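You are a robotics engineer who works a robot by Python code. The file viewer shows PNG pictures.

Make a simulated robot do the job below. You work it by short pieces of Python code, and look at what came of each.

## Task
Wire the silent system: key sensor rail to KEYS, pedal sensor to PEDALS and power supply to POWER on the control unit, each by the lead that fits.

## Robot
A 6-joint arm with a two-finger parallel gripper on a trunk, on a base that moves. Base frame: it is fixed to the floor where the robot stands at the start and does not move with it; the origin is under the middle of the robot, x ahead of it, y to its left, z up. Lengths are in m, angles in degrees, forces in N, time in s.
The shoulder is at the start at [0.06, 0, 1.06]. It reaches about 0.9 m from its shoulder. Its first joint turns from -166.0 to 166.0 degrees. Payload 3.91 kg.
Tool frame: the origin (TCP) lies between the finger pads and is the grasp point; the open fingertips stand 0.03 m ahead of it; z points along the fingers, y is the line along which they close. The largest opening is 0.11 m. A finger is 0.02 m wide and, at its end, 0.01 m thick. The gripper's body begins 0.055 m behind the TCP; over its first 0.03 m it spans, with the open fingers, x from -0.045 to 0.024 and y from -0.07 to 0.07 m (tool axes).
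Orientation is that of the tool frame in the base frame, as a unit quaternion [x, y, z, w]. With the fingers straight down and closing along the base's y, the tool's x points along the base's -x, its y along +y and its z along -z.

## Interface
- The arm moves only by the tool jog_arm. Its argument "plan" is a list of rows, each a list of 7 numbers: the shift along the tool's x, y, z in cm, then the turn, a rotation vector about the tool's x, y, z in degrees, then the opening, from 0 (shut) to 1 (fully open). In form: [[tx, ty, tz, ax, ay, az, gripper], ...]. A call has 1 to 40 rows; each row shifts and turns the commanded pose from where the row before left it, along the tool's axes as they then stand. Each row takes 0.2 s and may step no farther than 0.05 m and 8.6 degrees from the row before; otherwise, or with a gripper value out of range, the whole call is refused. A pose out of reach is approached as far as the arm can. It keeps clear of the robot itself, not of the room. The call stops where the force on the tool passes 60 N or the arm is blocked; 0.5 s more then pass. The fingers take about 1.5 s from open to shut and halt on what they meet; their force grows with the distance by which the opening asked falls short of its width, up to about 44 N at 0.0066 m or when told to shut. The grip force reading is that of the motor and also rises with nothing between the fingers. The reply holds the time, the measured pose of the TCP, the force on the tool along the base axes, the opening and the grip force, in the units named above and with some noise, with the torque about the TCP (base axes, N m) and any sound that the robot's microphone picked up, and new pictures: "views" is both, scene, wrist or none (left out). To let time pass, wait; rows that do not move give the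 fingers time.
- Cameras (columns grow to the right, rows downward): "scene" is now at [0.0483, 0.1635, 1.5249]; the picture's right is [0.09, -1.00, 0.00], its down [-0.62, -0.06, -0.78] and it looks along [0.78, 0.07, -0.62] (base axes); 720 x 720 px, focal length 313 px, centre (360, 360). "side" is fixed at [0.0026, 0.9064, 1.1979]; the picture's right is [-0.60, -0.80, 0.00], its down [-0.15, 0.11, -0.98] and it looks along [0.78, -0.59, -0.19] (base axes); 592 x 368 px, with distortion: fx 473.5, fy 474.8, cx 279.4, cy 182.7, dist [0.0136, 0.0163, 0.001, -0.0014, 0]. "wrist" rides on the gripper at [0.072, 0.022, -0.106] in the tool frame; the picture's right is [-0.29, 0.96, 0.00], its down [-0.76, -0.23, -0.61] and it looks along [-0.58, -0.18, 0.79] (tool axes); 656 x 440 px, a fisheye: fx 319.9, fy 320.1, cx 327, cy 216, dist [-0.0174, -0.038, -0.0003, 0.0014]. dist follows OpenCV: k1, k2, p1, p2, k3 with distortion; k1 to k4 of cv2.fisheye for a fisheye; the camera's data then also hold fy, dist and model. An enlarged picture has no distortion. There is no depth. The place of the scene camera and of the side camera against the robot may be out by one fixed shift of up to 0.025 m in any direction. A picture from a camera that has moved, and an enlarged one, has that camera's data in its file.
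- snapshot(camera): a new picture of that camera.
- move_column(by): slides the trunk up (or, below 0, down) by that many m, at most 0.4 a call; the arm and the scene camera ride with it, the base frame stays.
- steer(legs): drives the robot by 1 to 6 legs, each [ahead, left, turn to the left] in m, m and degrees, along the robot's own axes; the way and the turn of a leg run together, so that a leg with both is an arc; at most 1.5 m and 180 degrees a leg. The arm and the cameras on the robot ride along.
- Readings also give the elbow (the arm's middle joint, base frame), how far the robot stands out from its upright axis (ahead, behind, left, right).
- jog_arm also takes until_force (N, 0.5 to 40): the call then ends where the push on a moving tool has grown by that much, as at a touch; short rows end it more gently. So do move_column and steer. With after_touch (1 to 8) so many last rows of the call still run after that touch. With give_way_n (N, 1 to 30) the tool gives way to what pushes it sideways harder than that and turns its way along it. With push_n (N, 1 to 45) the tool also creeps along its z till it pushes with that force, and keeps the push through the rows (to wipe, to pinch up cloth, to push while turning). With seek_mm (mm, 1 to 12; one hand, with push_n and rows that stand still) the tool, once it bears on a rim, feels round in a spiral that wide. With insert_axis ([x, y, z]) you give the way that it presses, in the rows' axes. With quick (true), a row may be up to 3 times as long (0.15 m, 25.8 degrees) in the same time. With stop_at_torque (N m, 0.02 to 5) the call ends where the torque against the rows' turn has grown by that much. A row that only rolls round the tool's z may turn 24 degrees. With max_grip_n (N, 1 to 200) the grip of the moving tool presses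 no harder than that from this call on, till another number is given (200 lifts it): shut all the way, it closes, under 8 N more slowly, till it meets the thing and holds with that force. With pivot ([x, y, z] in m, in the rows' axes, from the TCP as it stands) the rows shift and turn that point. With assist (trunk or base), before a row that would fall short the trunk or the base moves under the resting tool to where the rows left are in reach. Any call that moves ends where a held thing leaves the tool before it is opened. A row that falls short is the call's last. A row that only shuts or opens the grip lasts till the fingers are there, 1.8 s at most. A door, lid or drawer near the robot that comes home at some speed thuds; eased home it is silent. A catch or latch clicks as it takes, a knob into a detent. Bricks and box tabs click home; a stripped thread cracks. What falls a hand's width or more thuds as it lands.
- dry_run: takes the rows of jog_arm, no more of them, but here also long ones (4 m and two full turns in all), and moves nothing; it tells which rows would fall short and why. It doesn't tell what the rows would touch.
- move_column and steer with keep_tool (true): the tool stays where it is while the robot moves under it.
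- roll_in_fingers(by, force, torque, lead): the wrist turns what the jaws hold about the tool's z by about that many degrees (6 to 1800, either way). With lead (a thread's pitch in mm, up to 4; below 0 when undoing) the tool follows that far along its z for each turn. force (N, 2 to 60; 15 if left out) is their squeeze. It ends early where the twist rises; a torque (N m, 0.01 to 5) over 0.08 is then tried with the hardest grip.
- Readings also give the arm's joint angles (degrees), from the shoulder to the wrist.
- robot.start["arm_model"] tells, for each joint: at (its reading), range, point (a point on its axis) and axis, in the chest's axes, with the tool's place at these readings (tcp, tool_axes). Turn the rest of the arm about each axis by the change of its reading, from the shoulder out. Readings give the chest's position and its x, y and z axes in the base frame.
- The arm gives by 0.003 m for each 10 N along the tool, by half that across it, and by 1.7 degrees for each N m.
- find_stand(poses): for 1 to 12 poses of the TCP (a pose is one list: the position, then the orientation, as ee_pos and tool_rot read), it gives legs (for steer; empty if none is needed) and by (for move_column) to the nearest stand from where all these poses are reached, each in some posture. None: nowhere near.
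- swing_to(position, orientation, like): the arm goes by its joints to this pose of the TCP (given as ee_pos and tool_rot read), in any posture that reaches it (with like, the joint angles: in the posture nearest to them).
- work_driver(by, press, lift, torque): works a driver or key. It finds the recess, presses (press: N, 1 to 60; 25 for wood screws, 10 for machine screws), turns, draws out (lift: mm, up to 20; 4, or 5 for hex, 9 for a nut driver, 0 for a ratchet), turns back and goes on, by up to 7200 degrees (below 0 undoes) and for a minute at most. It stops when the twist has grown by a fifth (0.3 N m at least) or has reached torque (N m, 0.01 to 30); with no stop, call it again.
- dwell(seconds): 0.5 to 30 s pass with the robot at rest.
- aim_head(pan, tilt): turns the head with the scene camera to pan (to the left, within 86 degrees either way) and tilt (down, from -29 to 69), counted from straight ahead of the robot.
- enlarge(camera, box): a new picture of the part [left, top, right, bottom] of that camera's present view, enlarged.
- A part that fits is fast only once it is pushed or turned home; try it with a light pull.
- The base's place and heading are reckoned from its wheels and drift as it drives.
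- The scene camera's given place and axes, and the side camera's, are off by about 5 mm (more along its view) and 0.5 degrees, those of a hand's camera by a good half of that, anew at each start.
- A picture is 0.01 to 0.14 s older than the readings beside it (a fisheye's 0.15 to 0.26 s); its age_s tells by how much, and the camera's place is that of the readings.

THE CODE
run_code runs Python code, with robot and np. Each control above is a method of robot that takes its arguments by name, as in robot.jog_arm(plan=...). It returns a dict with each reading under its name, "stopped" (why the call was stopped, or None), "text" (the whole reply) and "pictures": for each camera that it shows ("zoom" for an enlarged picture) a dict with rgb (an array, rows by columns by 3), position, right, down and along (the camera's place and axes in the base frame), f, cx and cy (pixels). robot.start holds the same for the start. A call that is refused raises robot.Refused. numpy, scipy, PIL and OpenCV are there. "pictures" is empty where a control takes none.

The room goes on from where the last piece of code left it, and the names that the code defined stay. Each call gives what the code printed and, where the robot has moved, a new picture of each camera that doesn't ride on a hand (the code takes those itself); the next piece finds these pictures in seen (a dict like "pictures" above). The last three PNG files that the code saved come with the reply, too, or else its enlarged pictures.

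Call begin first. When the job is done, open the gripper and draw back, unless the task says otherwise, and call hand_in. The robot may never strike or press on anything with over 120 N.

Request:
begin()

```text
The code runs in /workdir/runs/start0.
time_s: 0.0
ee_pos: [0.3804, 0.1162, 1.2012]
tool_rot: [0.0, 1.0, 0.0, -0.001]
wrist_force: [-0.1, 0.2, 0.1]
wrist_torque: [-0.02, -0.01, 0.02]
grip_width: 0.11
grasp_force: 0.1
joint angles: [-19.7, 5.3, 0.0, 82.8, 0.0, 92.0, 19.7]
elbow: [0.064, -0.0022, 1.4242]
trunk travel left (down, up): [-0.5, 0.09]
robot x, y, heading: [-0.0036, 0.0015, -0.1]
stands out: [0.43, 0.296, 0.296, 0.296]
chest position: [-0.0008, 0.0012, 1.0607]
chest axes: [[1.0, 0.0, -0.0002], [0.0, 1.0, -0.0006], [0.0002, 0.0006, 1.0]]
head pan, tilt: [5.2, 38.5]
at 0 s; pictures: scene, side
```

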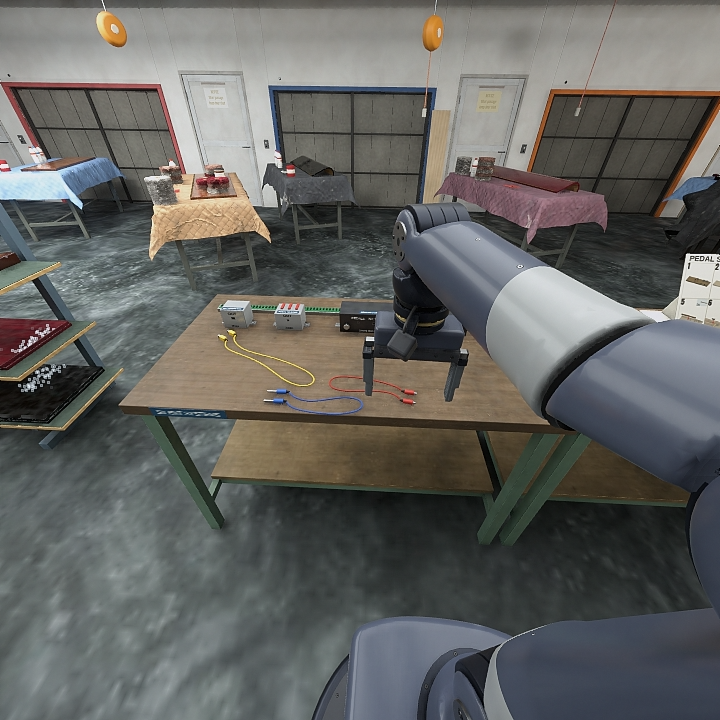

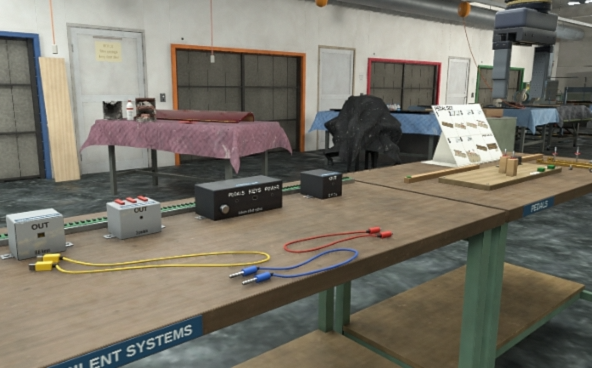

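```python
print(robot.start.keys())
for k,v in robot.start.items():
    if k not in ('pictures','text'): print(k,v)
for k,v in robot.start['pictures'].items(): print(k,{a:b for a,b in v.items() if a!='rgb'})
r=robot.enlarge(camera='side',box=[0,170,180,290])
r=robot.enlarge(camera='side',box=[180,150,400,290])
r=robot.enlarge(camera='scene',box=[200,280,440,430])
```

```text
dict_keys(['stopped', 'text', 'time_s', 'ee_pos', 'tool_rot', 'wrist_force', 'wrist_torque', 'grip_width', 'grasp_force', 'joint angles', 'elbow', 'trunk travel left (down, up)', 'robot x, y, heading', 'stands out', 'chest position', 'chest axes', 'head pan, tilt', 'pictures', 'arm_model'])
stopped None
time_s 0.0
ee_pos [0.3804, 0.1162, 1.2012]
tool_rot [0.0, 1.0, 0.0, -0.001]
wrist_force [-0.1, 0.2, 0.1]
wrist_torque [-0.02, -0.01, 0.02]
grip_width 0.11
grasp_force 0.1
joint angles [-19.7, 5.3, 0.0, 82.8, 0.0, 92.0, 19.7]
elbow [0.064, -0.0022, 1.4242]
trunk travel left (down, up) [-0.5, 0.09]
robot x, y, heading [-0.0036, 0.0015, -0.1]
stands out [0.43, 0.296, 0.296, 0.296]
chest position [-0.0008, 0.0012, 1.0607]
chest axes [[1.0, 0.0, -0.0002], [0.0, 1.0, -0.0006], [0.0002, 0.0006, 1.0]]
head pan, tilt [5.2, 38.5]
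arm_model {'at': [-19.7, 5.28, 0.0, 82.75, 0.0, 91.97, 19.7], 'range': [[-164.0, 164.0], [-84.0, 118.0], [0.0, 0.0], [2.0, 152.0], [-164.0, 164.0], [-115.0, 115.0], [-172.0, 172.0]], 'point': [[0.0598, -0.0006, -0.1655], [0.0598, -0.0007, 0.0002], [0.0692, 0.0026, 0.1089], [0.0631, 0.0003, 0.3654], [0.1652, 0.0369, 0.3391], [0.3802, 0.1139, 0.3471], [0.3802, 0.1139, 0.2771]], 'axis': [[0.0002, 0.0006, -1.0], [-0.3371, 0.9415, 0.0005], [0.0, 0.0, 0.0], [-0.3371, 0.9415, 0.0005], [0.9409, 0.3369, 0.0347], [-0.3371, 0.9415, 0.0005], [0.0002, 0.0006, -1.0]], 'slides': [False, False, False, False, False, False, False], 'tcp': [0.3803, 0.114, 0.1421], 'tool_axes': [[-1.0, 0.0001, -0.0002], [0.0001, 1.0, 0.0006], [0.0002, 0.0006, -1.0]]}
scene {'position': array([0.0483, 0.1635, 1.5249]), 'right': array([ 8.99e-02, -9.96e-01,  6.00e-04]), 'down': array([-0.6195, -0.0564, -0.7829]), 'along': array([ 0.7798,  0.07  , -0.6221]), 'f': 312.8, 'cx': 360.0, 'cy': 360.0, 'age_s': 0.028}
wrist {'position': array([0.308 , 0.1369, 1.3077]), 'right': array([ 0.2903,  0.9569, -0.0016]), 'down': array([ 0.7597, -0.2295,  0.6085]), 'along': array([ 0.5818, -0.1778, -0.7936]), 'f': 319.9, 'cx': 327.0, 'cy': 216.0, 'fy': 320.1, 'dist': array([-0.0174, -0.038 , -0.0003,  0.0014]), 'model': 'fisheye', 'age_s': 0.24}
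side {'position': array([0.0026, 0.9064, 1.1979]), 'right': array([-0.6044, -0.7967,  0.    ]), 'down': array([-0.1511,  0.1147, -0.9818]), 'along': array([ 0.7822, -0.5934, -0.1897]), 'f': 473.5, 'cx': 279.4, 'cy': 182.7, 'fy': 474.8, 'dist': array([ 0.0136,  0.0163,  0.001 , -0.0014,  0.    ]), 'model': 'radial', 'age_s': 0.036}
at 0 s; pictures: 002_zoom.png, 003_zoom.png, 004_zoom.png
```

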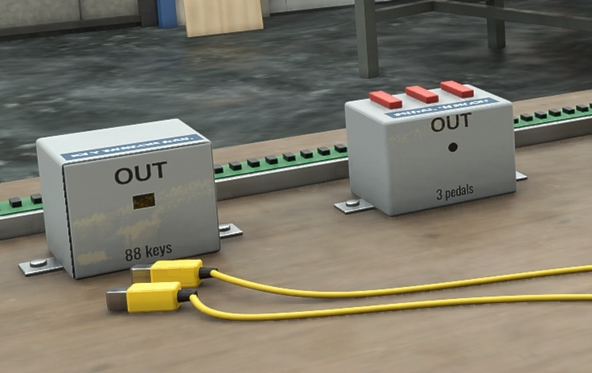

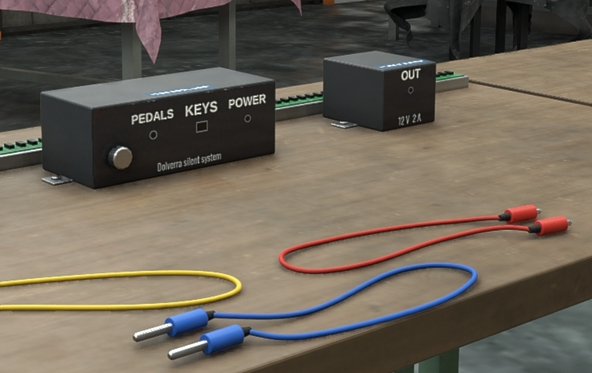

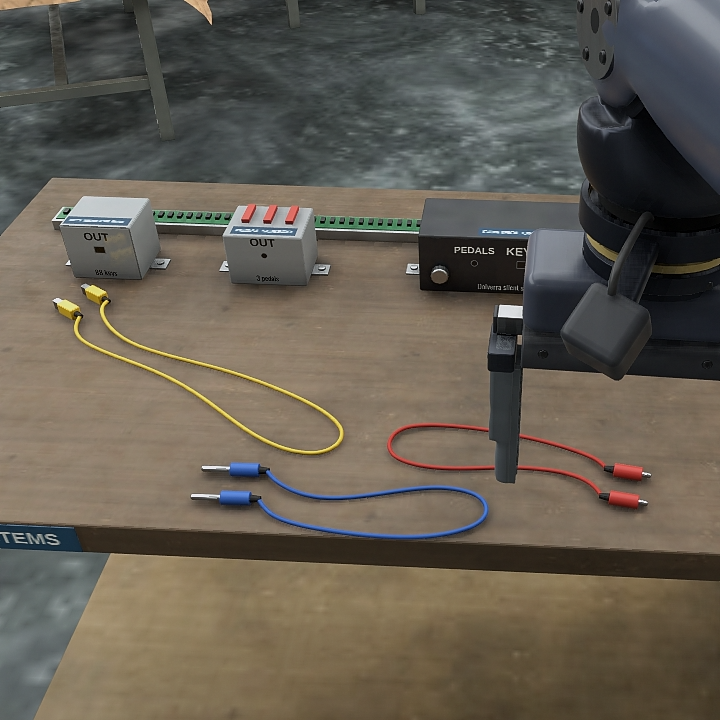

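```python
import cv2, time
from scipy.spatial.transform import Rotation as Rot
from PIL import Image
np.set_printoptions(precision=4,suppress=True)
def ray(c,u,v):
    f=c['f']; fy=c.get('fy',f); m=c.get('model')
    K=np.array([[f,0,c['cx']],[0,fy,c['cy']],[0,0,1.]])
    p=np.array([[[u,v]]],float)
    if m=='fisheye': x,y=cv2.fisheye.undistortPoints(p,K,np.array(c['dist'],float))[0,0]
    elif m=='radial': x,y=cv2.undistortPoints(p,K,np.array(c['dist'],float))[0,0]
    else: x,y=(u-c['cx'])/f,(v-c['cy'])/fy
    d=x*np.array(c['right'])+y*np.array(c['down'])+np.array(c['along'])
    return np.array(c['position'],float),d/np.linalg.norm(d)
def proj(c,P):
    P=np.atleast_2d(P).astype(float)-c['position']
    Q=np.stack([P@c['right'],P@c['down'],P@c['along']],1)
    f=c['f']; fy=c.get('fy',f); m=c.get('model')
    K=np.array([[f,0,c['cx']],[0,fy,c['cy']],[0,0,1.]])
    if m=='fisheye': return cv2.fisheye.projectPoints(Q[None],np.zeros(3),np.zeros(3),K,np.array(c['dist'],float))[0][0]
    d=np.array(c['dist'],float) if m=='radial' else np.zeros(5)
    return cv2.projectPoints(Q,np.zeros(3),np.zeros(3),K,d)[0][:,0]
def tri(rays):
    A=np.zeros((3,3));b=np.zeros(3)
    for o,d in rays:
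        M=np.eye(3)-np.outer(d,d);A+=M;b+=M@o
    p=np.linalg.solve(A,b)
    return p,[round(float(np.linalg.norm(np.cross(p-o,d))*1000),2) for o,d in rays]
def onz(c,u,v,z):
    o,d=ray(c,u,v); return o+d*(z-o[2])/d[2]
def meta(c): return {a:b for a,b in c.items() if a!='rgb'}
z1=robot.enlarge(camera='side',box=[0,170,180,290])['pictures']['zoom']
z2=robot.enlarge(camera='side',box=[180,150,400,290])['pictures']['zoom']
z3=robot.enlarge(camera='scene',box=[200,280,440,430])['pictures']['zoom']
print(meta(z1),z1['rgb'].shape,meta(z3))
pts={'keyOUT':(z1,145,201,99,250),'pedOUT':(z1,453,147,263,256),'PEDALS':(z2,153,134,474,263),'knob':(z2,123,158,438,275),
'yel1':(z1,153,297,66,308),'yel2':(z1,176,272,94,293),'blu1':(z2,186,322,244,469),'blu2':(z2,222,339,236,497),'red1':(z2,521,213,628,471),'red2':(z2,551,226,624,499),
'keyBL':(z1,75,279,72,277),'keyBR':(z1,220,250,141,279)}
for k,(c,u,v,u2,v2) in pts.items(): print(k,*tri([ray(c,u,v),ray(z3,u2,v2)]))
Image.fromarray(robot.start['pictures']['wrist']['rgb']).save('w.png')
```

```text
{'position': array([0.0026, 0.9064, 1.1979]), 'right': array([-0.6044, -0.7967,  0.    ]), 'down': array([-0.1511,  0.1147, -0.9818]), 'along': array([ 0.7822, -0.5934, -0.1897]), 'f': 1480.1, 'cx': 883.6, 'cy': 39.6, 'age_s': 0.036} (373, 592, 3) {'position': array([0.0483, 0.1635, 1.5249]), 'right': array([ 0.0899, -0.996 ,  0.0006]), 'down': array([-0.6195, -0.0564, -0.7829]), 'along': array([ 0.7798,  0.07  , -0.6221]), 'f': 938.3, 'cx': 480.0, 'cy': 375.0, 'age_s': 0.028}
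keyOUT [1.0214 0.7314 0.9146] [0.08, 0.08]
pedOUT [1.0278 0.5234 0.9144] [1.04, 1.04]
PEDALS [1.0376 0.2607 0.9144] [2.3, 2.3]
knob [1.0252 0.3037 0.9005] [0.66, 0.66]
yel1 [0.94   0.747  0.8791] [1.7, 1.7]
yel2 [0.9744 0.7265 0.88  ] [1.15, 1.15]
blu1 [0.6911 0.4546 0.876 ] [0.75, 0.75]
blu2 [0.6533 0.4514 0.8754] [1.05, 1.05]
red1 [0.7238 0.0779 0.8767] [0.73, 0.73]
red2 [0.6861 0.0827 0.8752] [0.35, 0.35]
keyBL [1.0183 0.7764 0.8732] [0.64, 0.64]
keyBR [1.0252 0.6884 0.8715] [0.01, 0.01]
at 0 s; pictures: w.png
```

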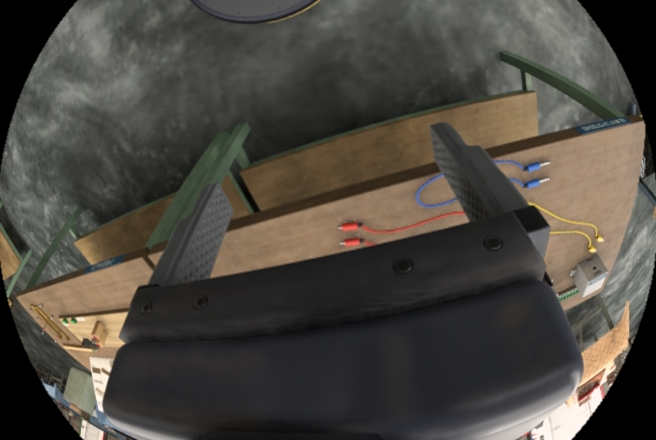

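```python
sc=robot.start['pictures']['scene']; sd=robot.start['pictures']['side']
for n,(u,v) in {'FL':(120,405),'front':(360,416),'FR':(555,425),'BL':(216,294)}.items(): print(n,onz(sc,u,v,0.87))
for n,(u,v) in {'legFL':(219,528),'legFR':(484,544),'legFR2':(505,545)}.items(): print(n,onz(sc,u,v,0.0))
for z in (0.2,0.25,0.3): print(z,onz(sc,211,477,z),onz(sc,492,491,z))
def q_of(R): return Rot.from_matrix(R).as_quat()
def Rtool(yaw,tilt=0,flip=False):
    # yaw: heading of plug axis (deg); tilt: fingers lean toward the plug's tip
    t=np.radians(tilt)
    z=np.array([np.sin(t),0,-np.cos(t)]); x=np.array([-np.cos(t),0,-np.sin(t)])
    if flip: x=-x
    R=np.stack([x,np.cross(z,x),z],1)
    return Rot.from_euler('z',yaw,degrees=True).as_matrix()@R
for tilt in (0,20,35):
  for y in (0.73,0.52,0.21):
    r=robot.find_stand(poses=[[1.0,y,0.94]+list(q_of(Rtool(0,tilt)))])
    print(tilt,y,r['text'])
r=robot.enlarge(camera='side',box=[15,235,75,285])
r=robot.enlarge(camera='side',box=[0,200,90,260])
r=robot.enlarge(camera='side',box=[215,170,345,225])
```

```text
FL [0.6021 0.8994 0.87  ]
front [0.623 0.215 0.87 ]
FR [ 0.6387 -0.3062  0.87  ]
BL [1.2933 0.9376 0.87  ]
legFL [0.6428 0.8781 0.    ]
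legFR [ 0.6837 -0.3409  0.    ]
legFR2 [ 0.688 -0.434  0.   ]
0.2 [0.7797 0.9211 0.2   ] [ 0.8271 -0.3581  0.2   ]
0.25 [0.7521 0.8925 0.25  ] [ 0.7977 -0.3385  0.25  ]
0.3 [0.7245 0.8639 0.3   ] [ 0.7684 -0.3188  0.3   ]
0 0.73 legs: [[0.375, 0.6, 0.0]]
by: 0.0
0 0.52 legs: [[0.45, 0.375, 0.0]]
by: -0.1
0 0.21 legs: [[0.45, 0.075, 0.0]]
by: -0.1
20 0.73 legs: [[0.375, 0.525, 0.0]]
by: 0.0
20 0.52 legs: [[0.375, 0.3, 0.0]]
by: 0.0
20 0.21 legs: [[0.375, 0.0, 0.0]]
by: 0.0
35 0.73 legs: [[0.375, 0.45, 0.0]]
by: 0.0
35 0.52 legs: [[0.375, 0.225, 0.0]]
by: 0.0
35 0.21 legs: [[0.3, 0.075, 0.0]]
by: 0.0
at 0 s; pictures: scene, side, 017_zoom.png, 018_zoom.png, 019_zoom.png
```

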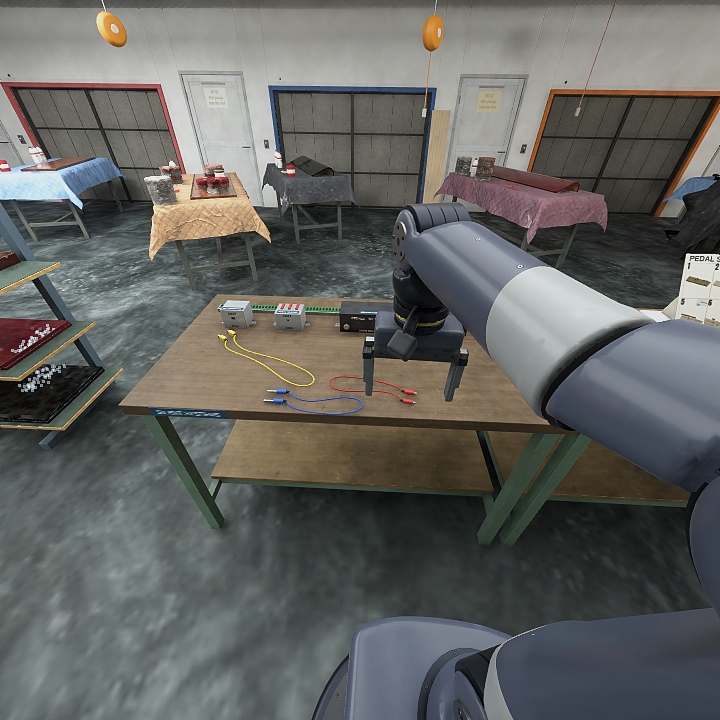

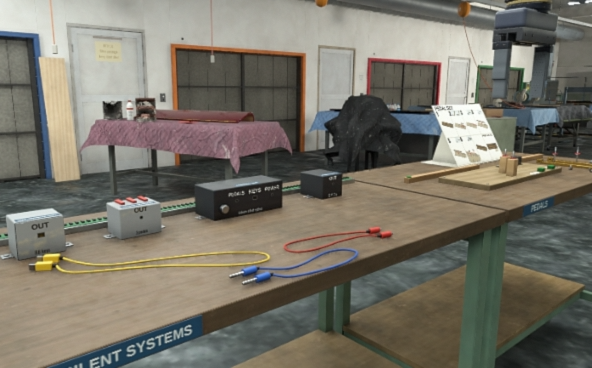

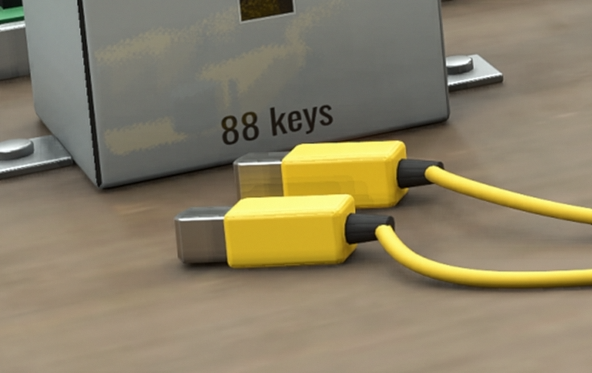

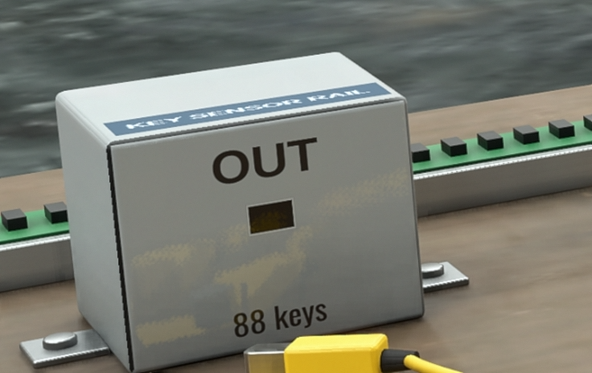

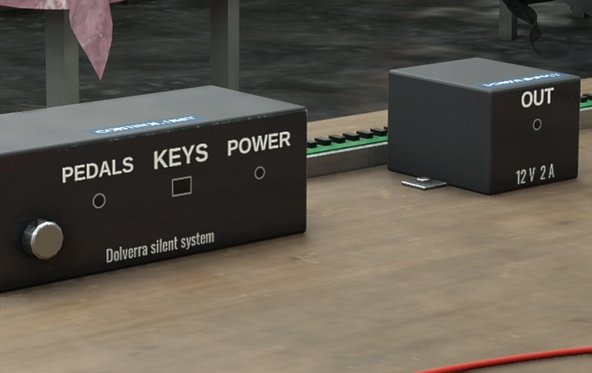

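```python
S={'r':robot.start}
def upd(r):
    if 'ee_pos' in r: S['r']=r
    return r
def pose():
    r=S['r']; return np.array(r['ee_pos'],float),Rot.from_quat(r['tool_rot']).as_matrix()
def brief(r=None):
    r=r or S['r']
    print({k:r.get(k) for k in ('stopped','time_s','ee_pos','tool_rot','wrist_force','wrist_torque','grip_width','grasp_force','joint angles')})
r=upd(robot.steer(legs=[[0.27,0.10,0]])); print(r['text'])
r=upd(robot.aim_head(pan=0,tilt=65)); Image.fromarray(r['pictures']['scene']['rgb']).save('a.png')
r=upd(robot.aim_head(pan=0,tilt=45))
```

```text
time_s: 2.1
ee_pos: [0.6517, 0.2171, 1.2006]
tool_rot: [-0.001, 1.0, -0.001, -0.001]
wrist_force: [-0.2, 0.4, 0.3]
wrist_torque: [-0.04, 0.04, -0.01]
grip_width: 0.11
grasp_force: 0.1
joint angles: [-19.7, 5.3, 0.0, 82.8, 0.0, 92.0, 19.7]
elbow: [0.3354, 0.1013, 1.4254]
trunk travel left (down, up): [-0.5, 0.09]
robot x, y, heading: [0.2665, 0.1, 0.0]
stands out: [0.43, 0.296, 0.296, 0.296]
chest position: [0.2706, 0.1021, 1.0592]
chest axes: [[1.0, 0.0018, 0.0001], [-0.0018, 1.0, -0.0005], [-0.0001, 0.0005, 1.0]]
head pan, tilt: [5.2, 38.5]
at 5 s; pictures: scene, side, a.png
```

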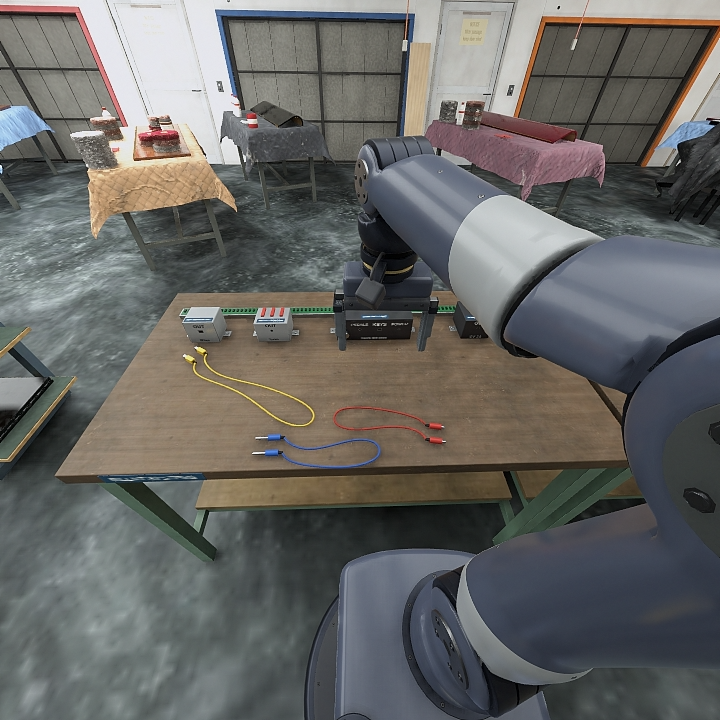

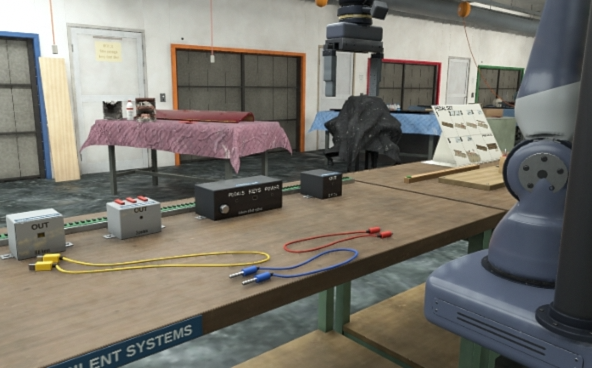

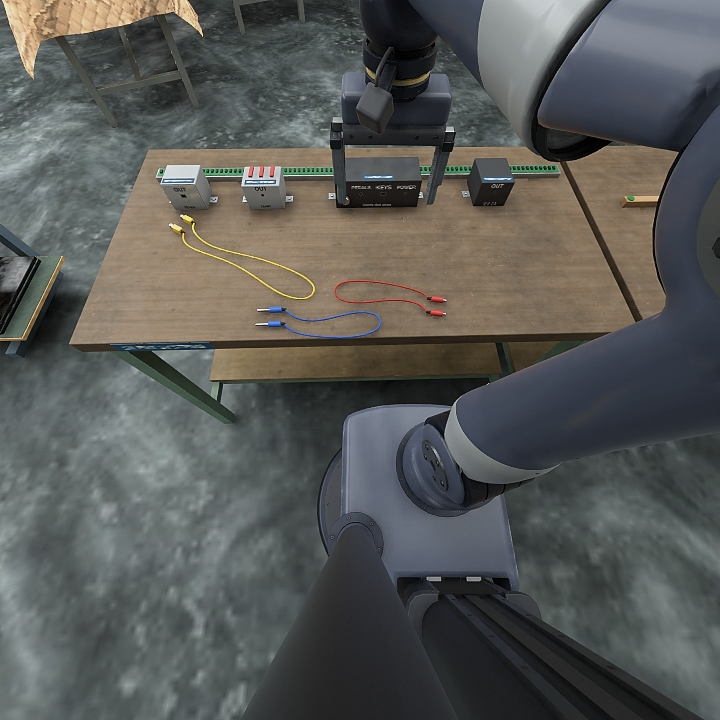

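```python
c=seen['scene']
for u,v in [(400,548),(360,555),(460,552)]: print('platform',onz(c,u,v,0.88))
for u,v in [(57,475),(400,464),(625,460)]: print('edge',onz(c,u,v,0.87))
print(robot.find_stand(poses=[[1.0,0.21,0.94]+list(q_of(Rtool(0,0)))])['text'])
def rows_to(p0,R0,p1,R1,g,step=0.04,astep=8.0):
    rv=Rot.from_matrix(R0.T@R1).as_rotvec()
    n=int(max(1,np.ceil(np.linalg.norm(p1-p0)/step),np.ceil(np.degrees(np.linalg.norm(rv))/astep)))
    rows=[];R=R0.copy();dp=(p1-p0)/n;dR=Rot.from_rotvec(rv/n).as_matrix()
    for i in range(n):
        rows.append([float(a) for a in list(R.T@dp*100)+list(np.degrees(rv/n))+[g]]);R=R@dR
    return rows
for tilt in (0,15,30,45):
  for flip in (False,True):
    p,R=pose()
    r=robot.dry_run(plan=rows_to(p,R,np.array([0.90,0.21,0.94]),Rtool(0,tilt,flip),1,step=1,astep=400))
    print(tilt,flip,r['text'])
r=robot.enlarge(camera='scene',box=[330,295,490,365])
r=robot.enlarge(camera='scene',box=[170,295,290,375])
```

```text
platform [0.4694 0.1841 0.88  ]
platform [0.4585 0.2555 0.88  ]
platform [0.4633 0.0783 0.88  ]
edge [0.608  0.8986 0.87  ]
edge [0.6335 0.1685 0.87  ]
edge [ 0.6434 -0.3277  0.87  ]
legs: [[0.15, 0.075, 0.0]]
by: -0.1
0 False every row is in reach
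0 True every row is in reach
15 False every row is in reach
15 True every row is in reach
30 False every row is in reach
30 True every row is in reach
45 False every row is in reach
45 True every row is in reach
at 5 s; pictures: scene, side, 034_zoom.png, 035_zoom.png
```

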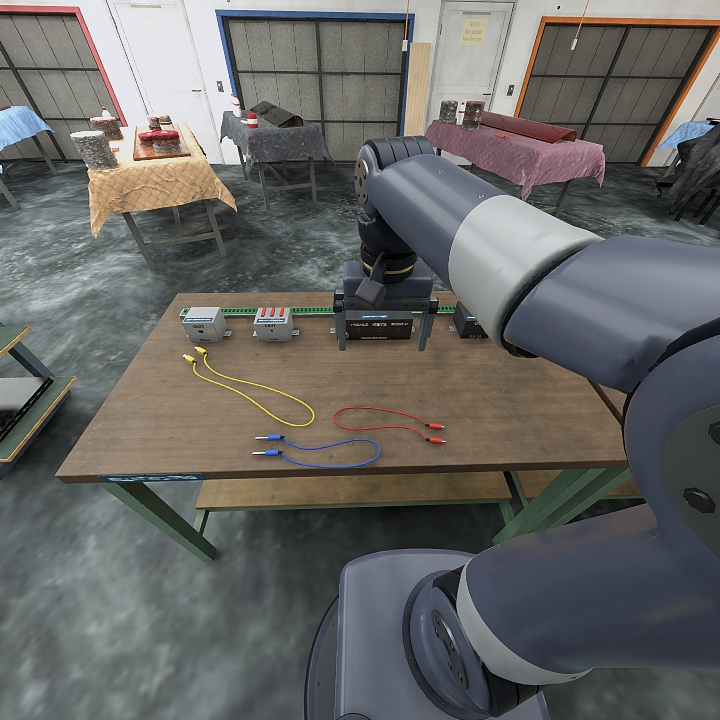

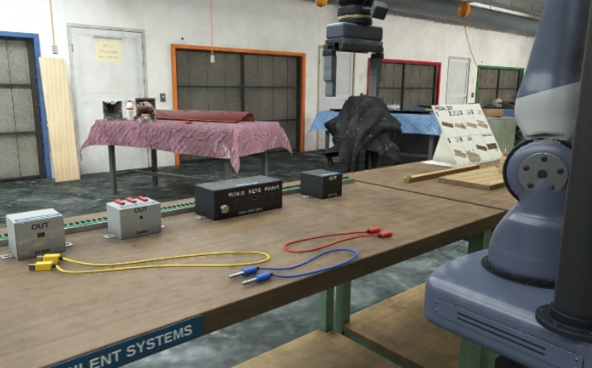

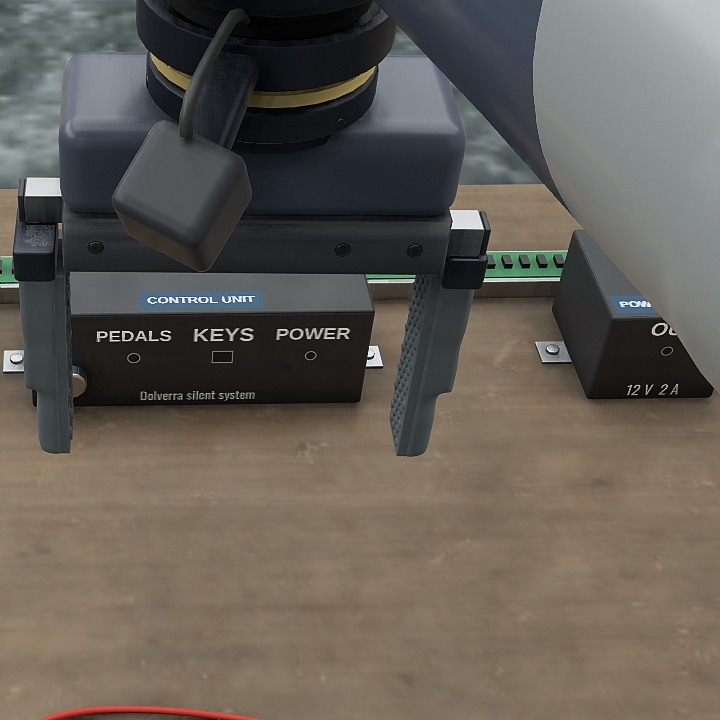

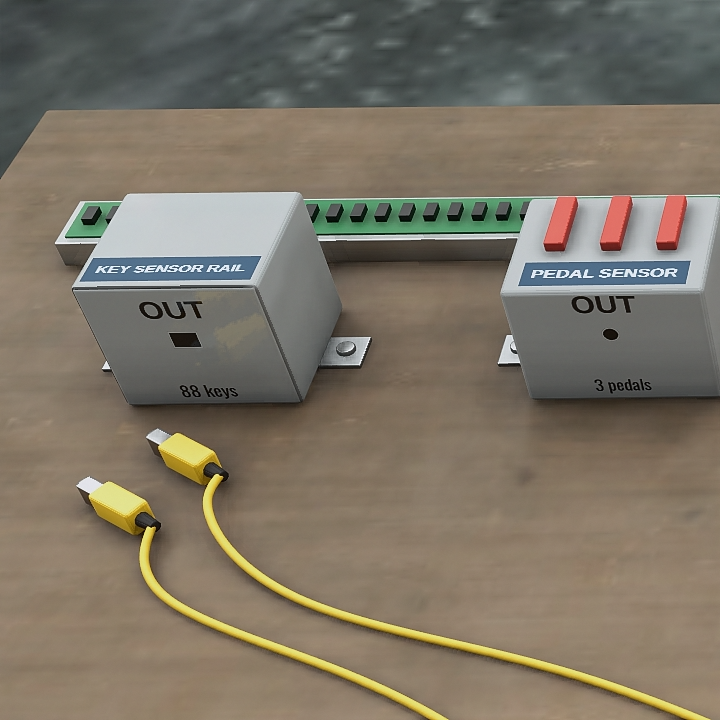

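```python
print('shelf',tri([ray(sc,211,477),ray(c,196,503)]),tri([ray(sc,492,491),ray(c,511,497)]))
r=upd(robot.steer(legs=[[0.0,0.38,0],[0.095,0.0,0]])); print(r['text'])
r=upd(robot.aim_head(pan=5,tilt=50))
G={'g':1.0}
def jog(rows,**kw):
    r=None
    for i in range(0,len(rows),40):
        r=upd(robot.jog_arm(plan=rows[i:i+40],**kw))
        if r['stopped']: print('STOPPED',r['stopped']); break
    return r
def goto(p1,R1=None,g=None,step=0.03,astep=7.0,check=True,**kw):
    p,R=pose()
    if R1 is None: R1=R
    if g is None: g=G['g']
    G['g']=g
    p1=np.array(p1,float)
    rows=rows_to(p,R,p1,R1,g,step,astep)
    if check and (np.linalg.norm(p1-p)>0.03 or len(rows)>3):
        t=robot.dry_run(plan=rows_to(p,R,p1,R1,g,0.1,20))['text']
        if 'every row is in reach' not in t: raise Exception(t)
    r=jog(rows,**kw)
    p,R=pose()
    print('at',p,'err mm',(p-p1)*1000,'deg',np.degrees(Rot.from_matrix(R@R1.T).as_rotvec()).round(2),'F',r['wrist_force'],'w',r['grip_width'],'J',r['joint angles'])
    return r
def snap(cam='wrist',name=None):
    c=robot.snapshot(camera=cam)['pictures'][cam]
    if name: Image.fromarray(c['rgb']).save(name)
    return c
def zoom(cam,box,name=None):
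    c=robot.enlarge(camera=cam,box=[int(round(b)) for b in box])['pictures']['zoom']
    if name: Image.fromarray(c['rgb']).save(name)
    return c
```

```text
shelf (array([0.8353, 0.976 , 0.0999]), [2.22, 2.22]) (array([ 0.8086, -0.3477,  0.2349]), [3.29, 3.29])
time_s: 8.0
ee_pos: [0.744, 0.5845, 1.2011]
tool_rot: [0.0, 1.0, -0.001, -0.001]
wrist_force: [1.1, 0.3, 0.9]
wrist_torque: [0.01, 0.03, 0.02]
grip_width: 0.11
grasp_force: 0.1
joint angles: [-19.7, 5.4, 0.0, 82.7, 0.0, 91.9, 19.7]
elbow: [0.4276, 0.4698, 1.425]
trunk travel left (down, up): [-0.5, 0.09]
robot x, y, heading: [0.3603, 0.4708, 0.1]
stands out: [0.431, 0.296, 0.296, 0.296]
chest position: [0.362, 0.4699, 1.0599]
chest axes: [[1.0, 0.0001, -0.0003], [-0.0001, 1.0, -0.0006], [0.0003, 0.0006, 1.0]]
head pan, tilt: [-0.1, 45.1]
at 9 s; pictures: scene, side
```

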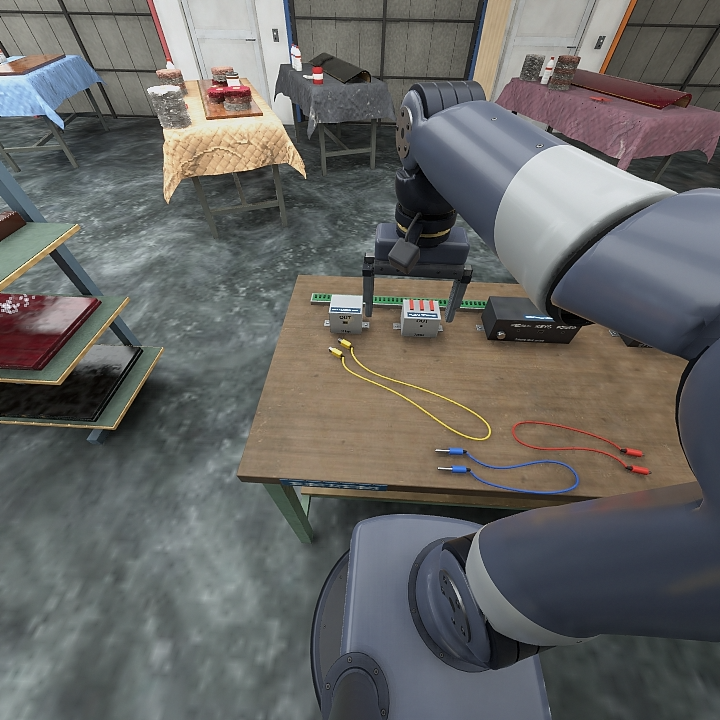

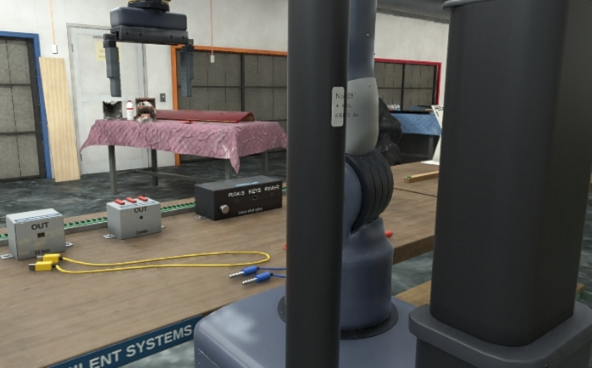

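```python
goto([0.95,0.72,1.03],Rtool(0,10))
c=snap('wrist','w1.png'); print(meta(c))
z=zoom('wrist',[180,60,480,260],'w2.png'); print(meta(z))
```

```text
at [0.9484 0.7184 1.0323] err mm [-1.6 -1.6  2.3] deg [ 0.12  0.13 -0.1 ] F [0.4, 0.1, -0.2] w 0.11 J [-26.8, 43.8, 0.0, 60.0, -4.8, 67.3, 28.5]
{'position': array([0.8582, 0.7408, 1.1231]), 'right': array([0.2886, 0.956 , 0.0524]), 'down': array([ 0.6425, -0.234 ,  0.7297]), 'along': array([ 0.7099, -0.1769, -0.6818]), 'f': 319.9, 'cx': 327.0, 'cy': 216.0, 'fy': 320.1, 'dist': array([-0.0174, -0.038 , -0.0003,  0.0014]), 'model': 'fisheye', 'age_s': 0.237}
{'position': array([0.8582, 0.7408, 1.1231]), 'right': array([0.2886, 0.956 , 0.0524]), 'down': array([ 0.6425, -0.234 ,  0.7297]), 'along': array([ 0.7099, -0.1769, -0.6818]), 'f': 575.8, 'cx': 319.8, 'cy': 455.4, 'age_s': 0.237}
at 12 s; pictures: scene, side, w1.png, w2.png
```

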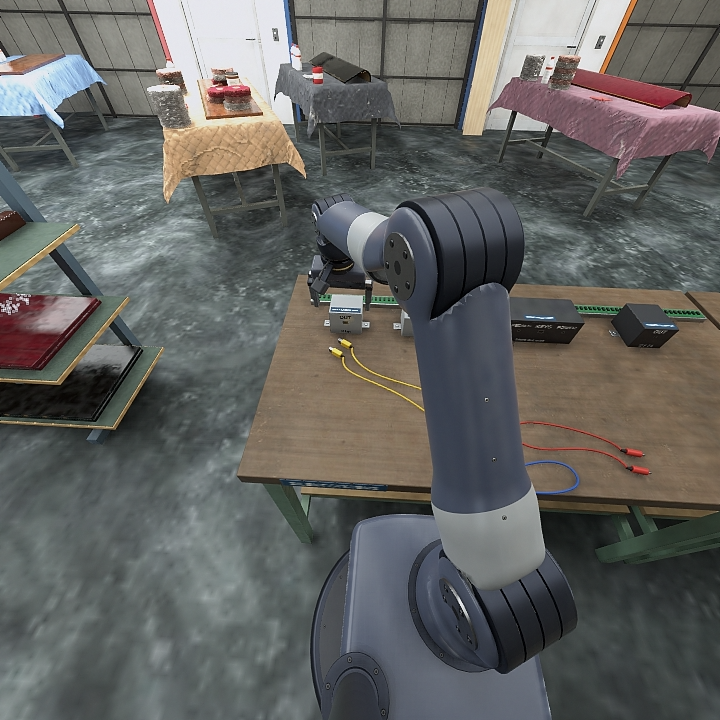

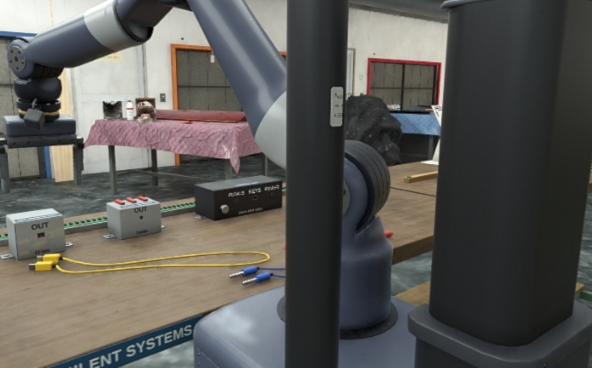

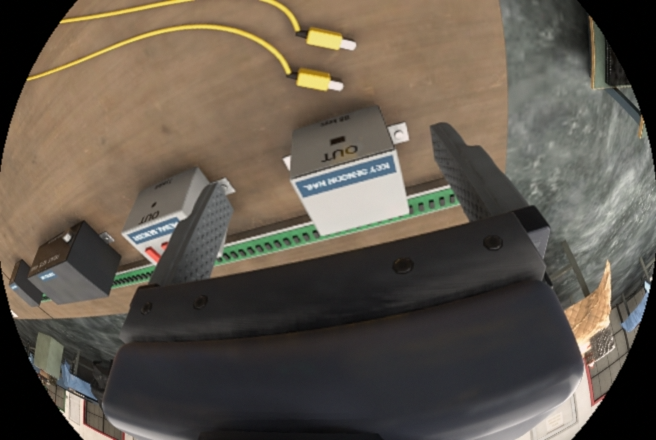

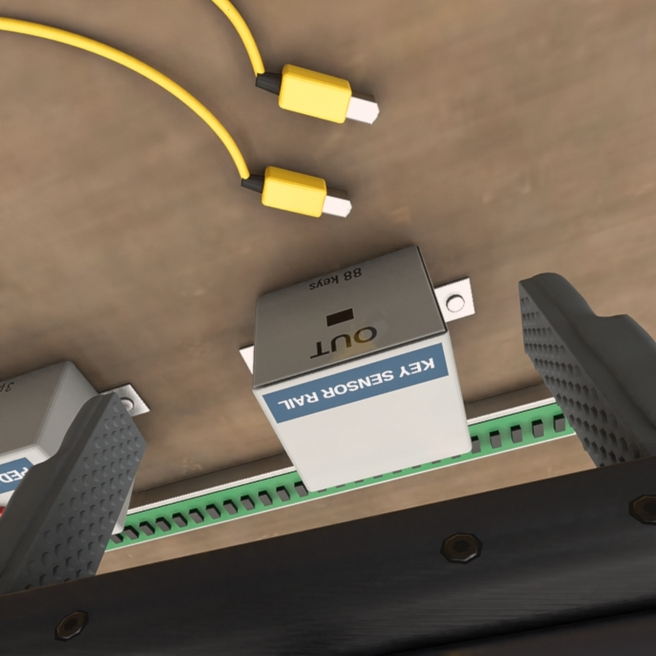

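```python
for i in range(4):
    r=upd(robot.dwell(seconds=0.5)); print(r['ee_pos'],r['tool_rot'],r['wrist_force'])
r=robot.snapshot(camera='wrist'); print(r.keys()); print(r['text'])
for i in range(4):
    c=snap(); print(c['position'],c['along'])
def zat(cam,P,half,name=None,c=None):
    c=c or snap(cam)
    u,v=proj(c,P)[0]; H,W=c['rgb'].shape[:2]
    u=np.clip(u,half,W-half); v=np.clip(v,half,H-half)
    return zoom(cam,[u-half,v-half,u+half,v+half],name)
goto([0.94,0.72,0.96],Rtool(0,0))
snap('wrist','w1.png')
z=zat('wrist',[0.957,0.737,0.88],60,'w2.png')
z=zat('wrist',[1.0214,0.7314,0.9146],50,'w3.png')
```

```text
[0.9485, 0.7184, 1.0322] [0.001, 0.996, 0.001, 0.086] [0.4, -0.8, -0.1]
[0.9485, 0.7184, 1.0322] [0.001, 0.996, 0.001, 0.086] [0.2, -1.1, -1.0]
[0.9485, 0.7184, 1.0322] [0.001, 0.996, 0.001, 0.086] [0.3, 0.4, -0.4]
[0.9485, 0.7184, 1.0322] [0.001, 0.996, 0.001, 0.086] [-0.4, 1.1, -0.6]
dict_keys(['stopped', 'text', 'taken', 'pictures'])
taken
[0.8583 0.7409 1.1231] [ 0.7097 -0.177  -0.682 ]
[0.8583 0.7409 1.1231] [ 0.7097 -0.177  -0.682 ]
[0.8583 0.7409 1.1231] [ 0.7097 -0.177  -0.682 ]
[0.8583 0.7409 1.1231] [ 0.7097 -0.177  -0.682 ]
at [0.9414 0.7235 0.9574] err mm [ 1.4  3.5 -2.6] deg [-0.34 -0.23  0.23] F [0.6, -0.2, -0.2] w 0.11 J [-26.1, 52.4, 0.0, 57.4, -0.3, 70.1, 26.0]
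at 15 s; pictures: scene, side, w1.png, w2.png, w3.png
```

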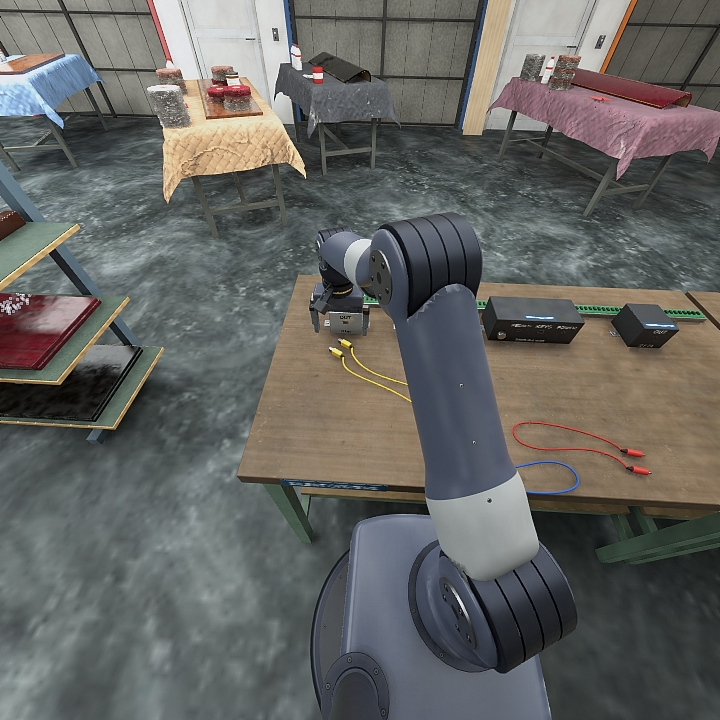

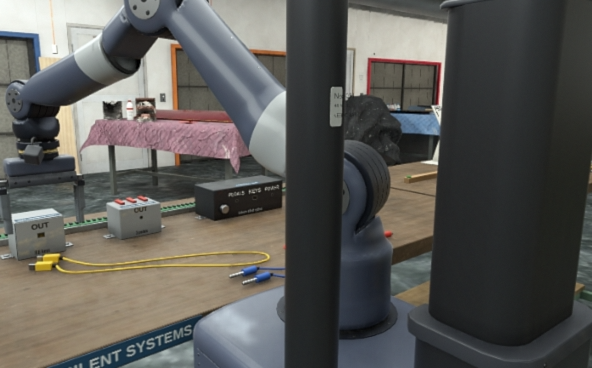

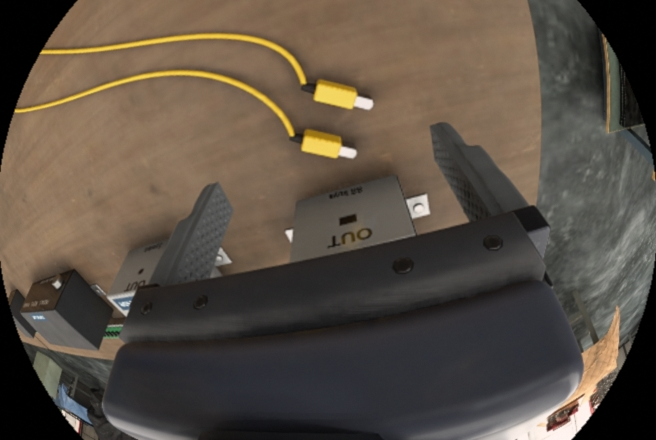

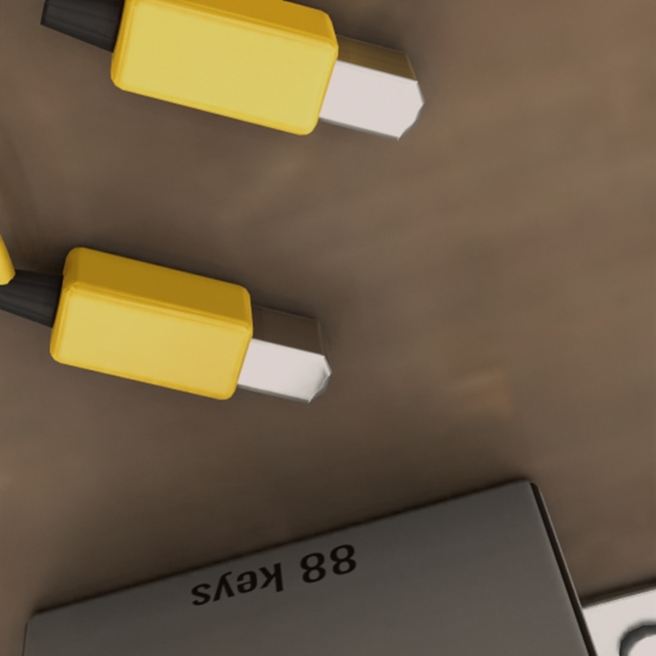

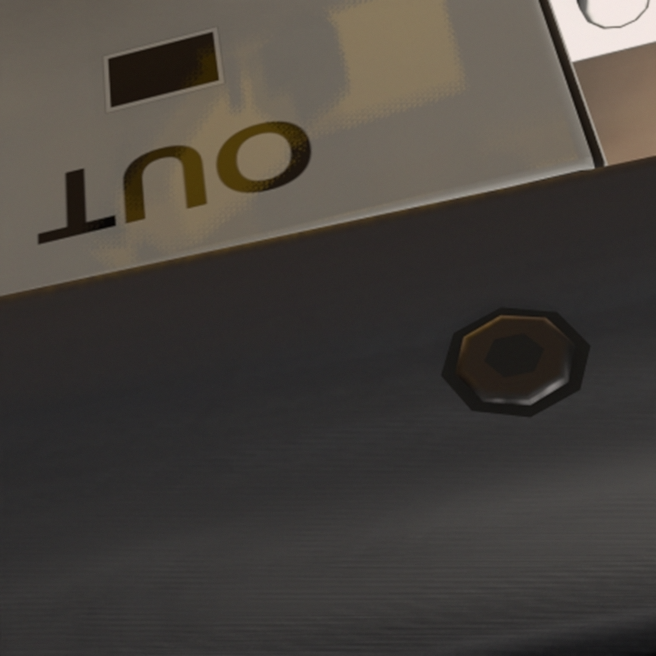

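```python
views=[]
def addview():
    r=upd(robot.dwell(seconds=0.5)); c=snap(); p,R=pose()
    z=zoom('wrist',[170,10,490,270])
    views.append(dict(p=p,R=R,c=c,z=z)); return views[-1]
addview()
for p,yaw,tilt in [([0.93,0.70,1.02],0,0),([0.92,0.66,1.02],35,10),([0.93,0.64,1.02],70,5),([0.92,0.76,1.03],-35,10),([0.93,0.78,1.03],-70,0),([0.90,0.72,1.00],0,25),([0.90,0.72,1.04],10,-12)]:
    goto(p,Rtool(yaw,tilt)); addview()
ims=[cv2.resize(v['z']['rgb'],(492,492)) for v in views]
print([v['z']['rgb'].shape for v in views])
Image.fromarray(np.vstack([np.hstack(ims[:4]),np.hstack(ims[4:8])])).save('m.png')
```

```text
at [0.9294 0.6978 1.0204] err mm [-0.6 -2.2  0.4] deg [ 0.23  0.11 -0.11] F [1.0, -0.5, -0.3] w 0.11 J [-24.1, 45.2, 0.0, 59.0, 0.3, 75.7, 24.1]
at [0.921  0.6602 1.0196] err mm [ 1.   0.2 -0.4] deg [-0.14 -0.03  0.04] F [0.0, -0.3, -1.0] w 0.11 J [-19.8, 36.9, 0.0, 73.9, 3.0, 59.6, -16.7]
at [0.9294 0.6392 1.02  ] err mm [-0.6 -0.8  0. ] deg [ 0.28  0.02 -0.23] F [0.4, 0.8, -0.6] w 0.11 J [-16.7, 40.3, 0.0, 67.5, 4.7, 69.2, -54.6]
at [0.9186 0.7582 1.0313] err mm [-1.4 -1.8  1.3] deg [-0.11 -0.3   0.43] F [0.1, 0.8, 0.5] w 0.11 J [-33.5, 45.3, 0.0, 57.5, -9.9, 73.4, 70.7]
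at [0.9301 0.7807 1.0307] err mm [0.1 0.7 0.7] deg [-0.12  0.23 -0.21] F [0.4, 0.3, 0.1] w 0.11 J [-31.4, 51.4, 0.0, 46.4, 0.1, 82.3, 101.6]
at [0.8994 0.7203 0.9985] err mm [-0.6  0.3 -1.5] deg [-0.11  0.04 -0.02] F [0.3, -0.2, 0.2] w 0.11 J [-32.6, 35.0, 0.0, 84.2, -20.2, 41.2, 45.6]
at [0.8998 0.7189 1.0401] err mm [-0.2 -1.1  0.1] deg [-0.07 -0.14  0.16] F [0.0, -0.3, -0.3] w 0.11 J [-26.2, 48.2, 0.0, 50.9, 3.3, 92.3, 15.9]
[(656, 656, 3), (656, 656, 3), (656, 656, 3), (656, 656, 3), (656, 656, 3), (656, 656, 3), (656, 656, 3), (656, 656, 3)]
at 33 s; pictures: scene, side, m.png
```

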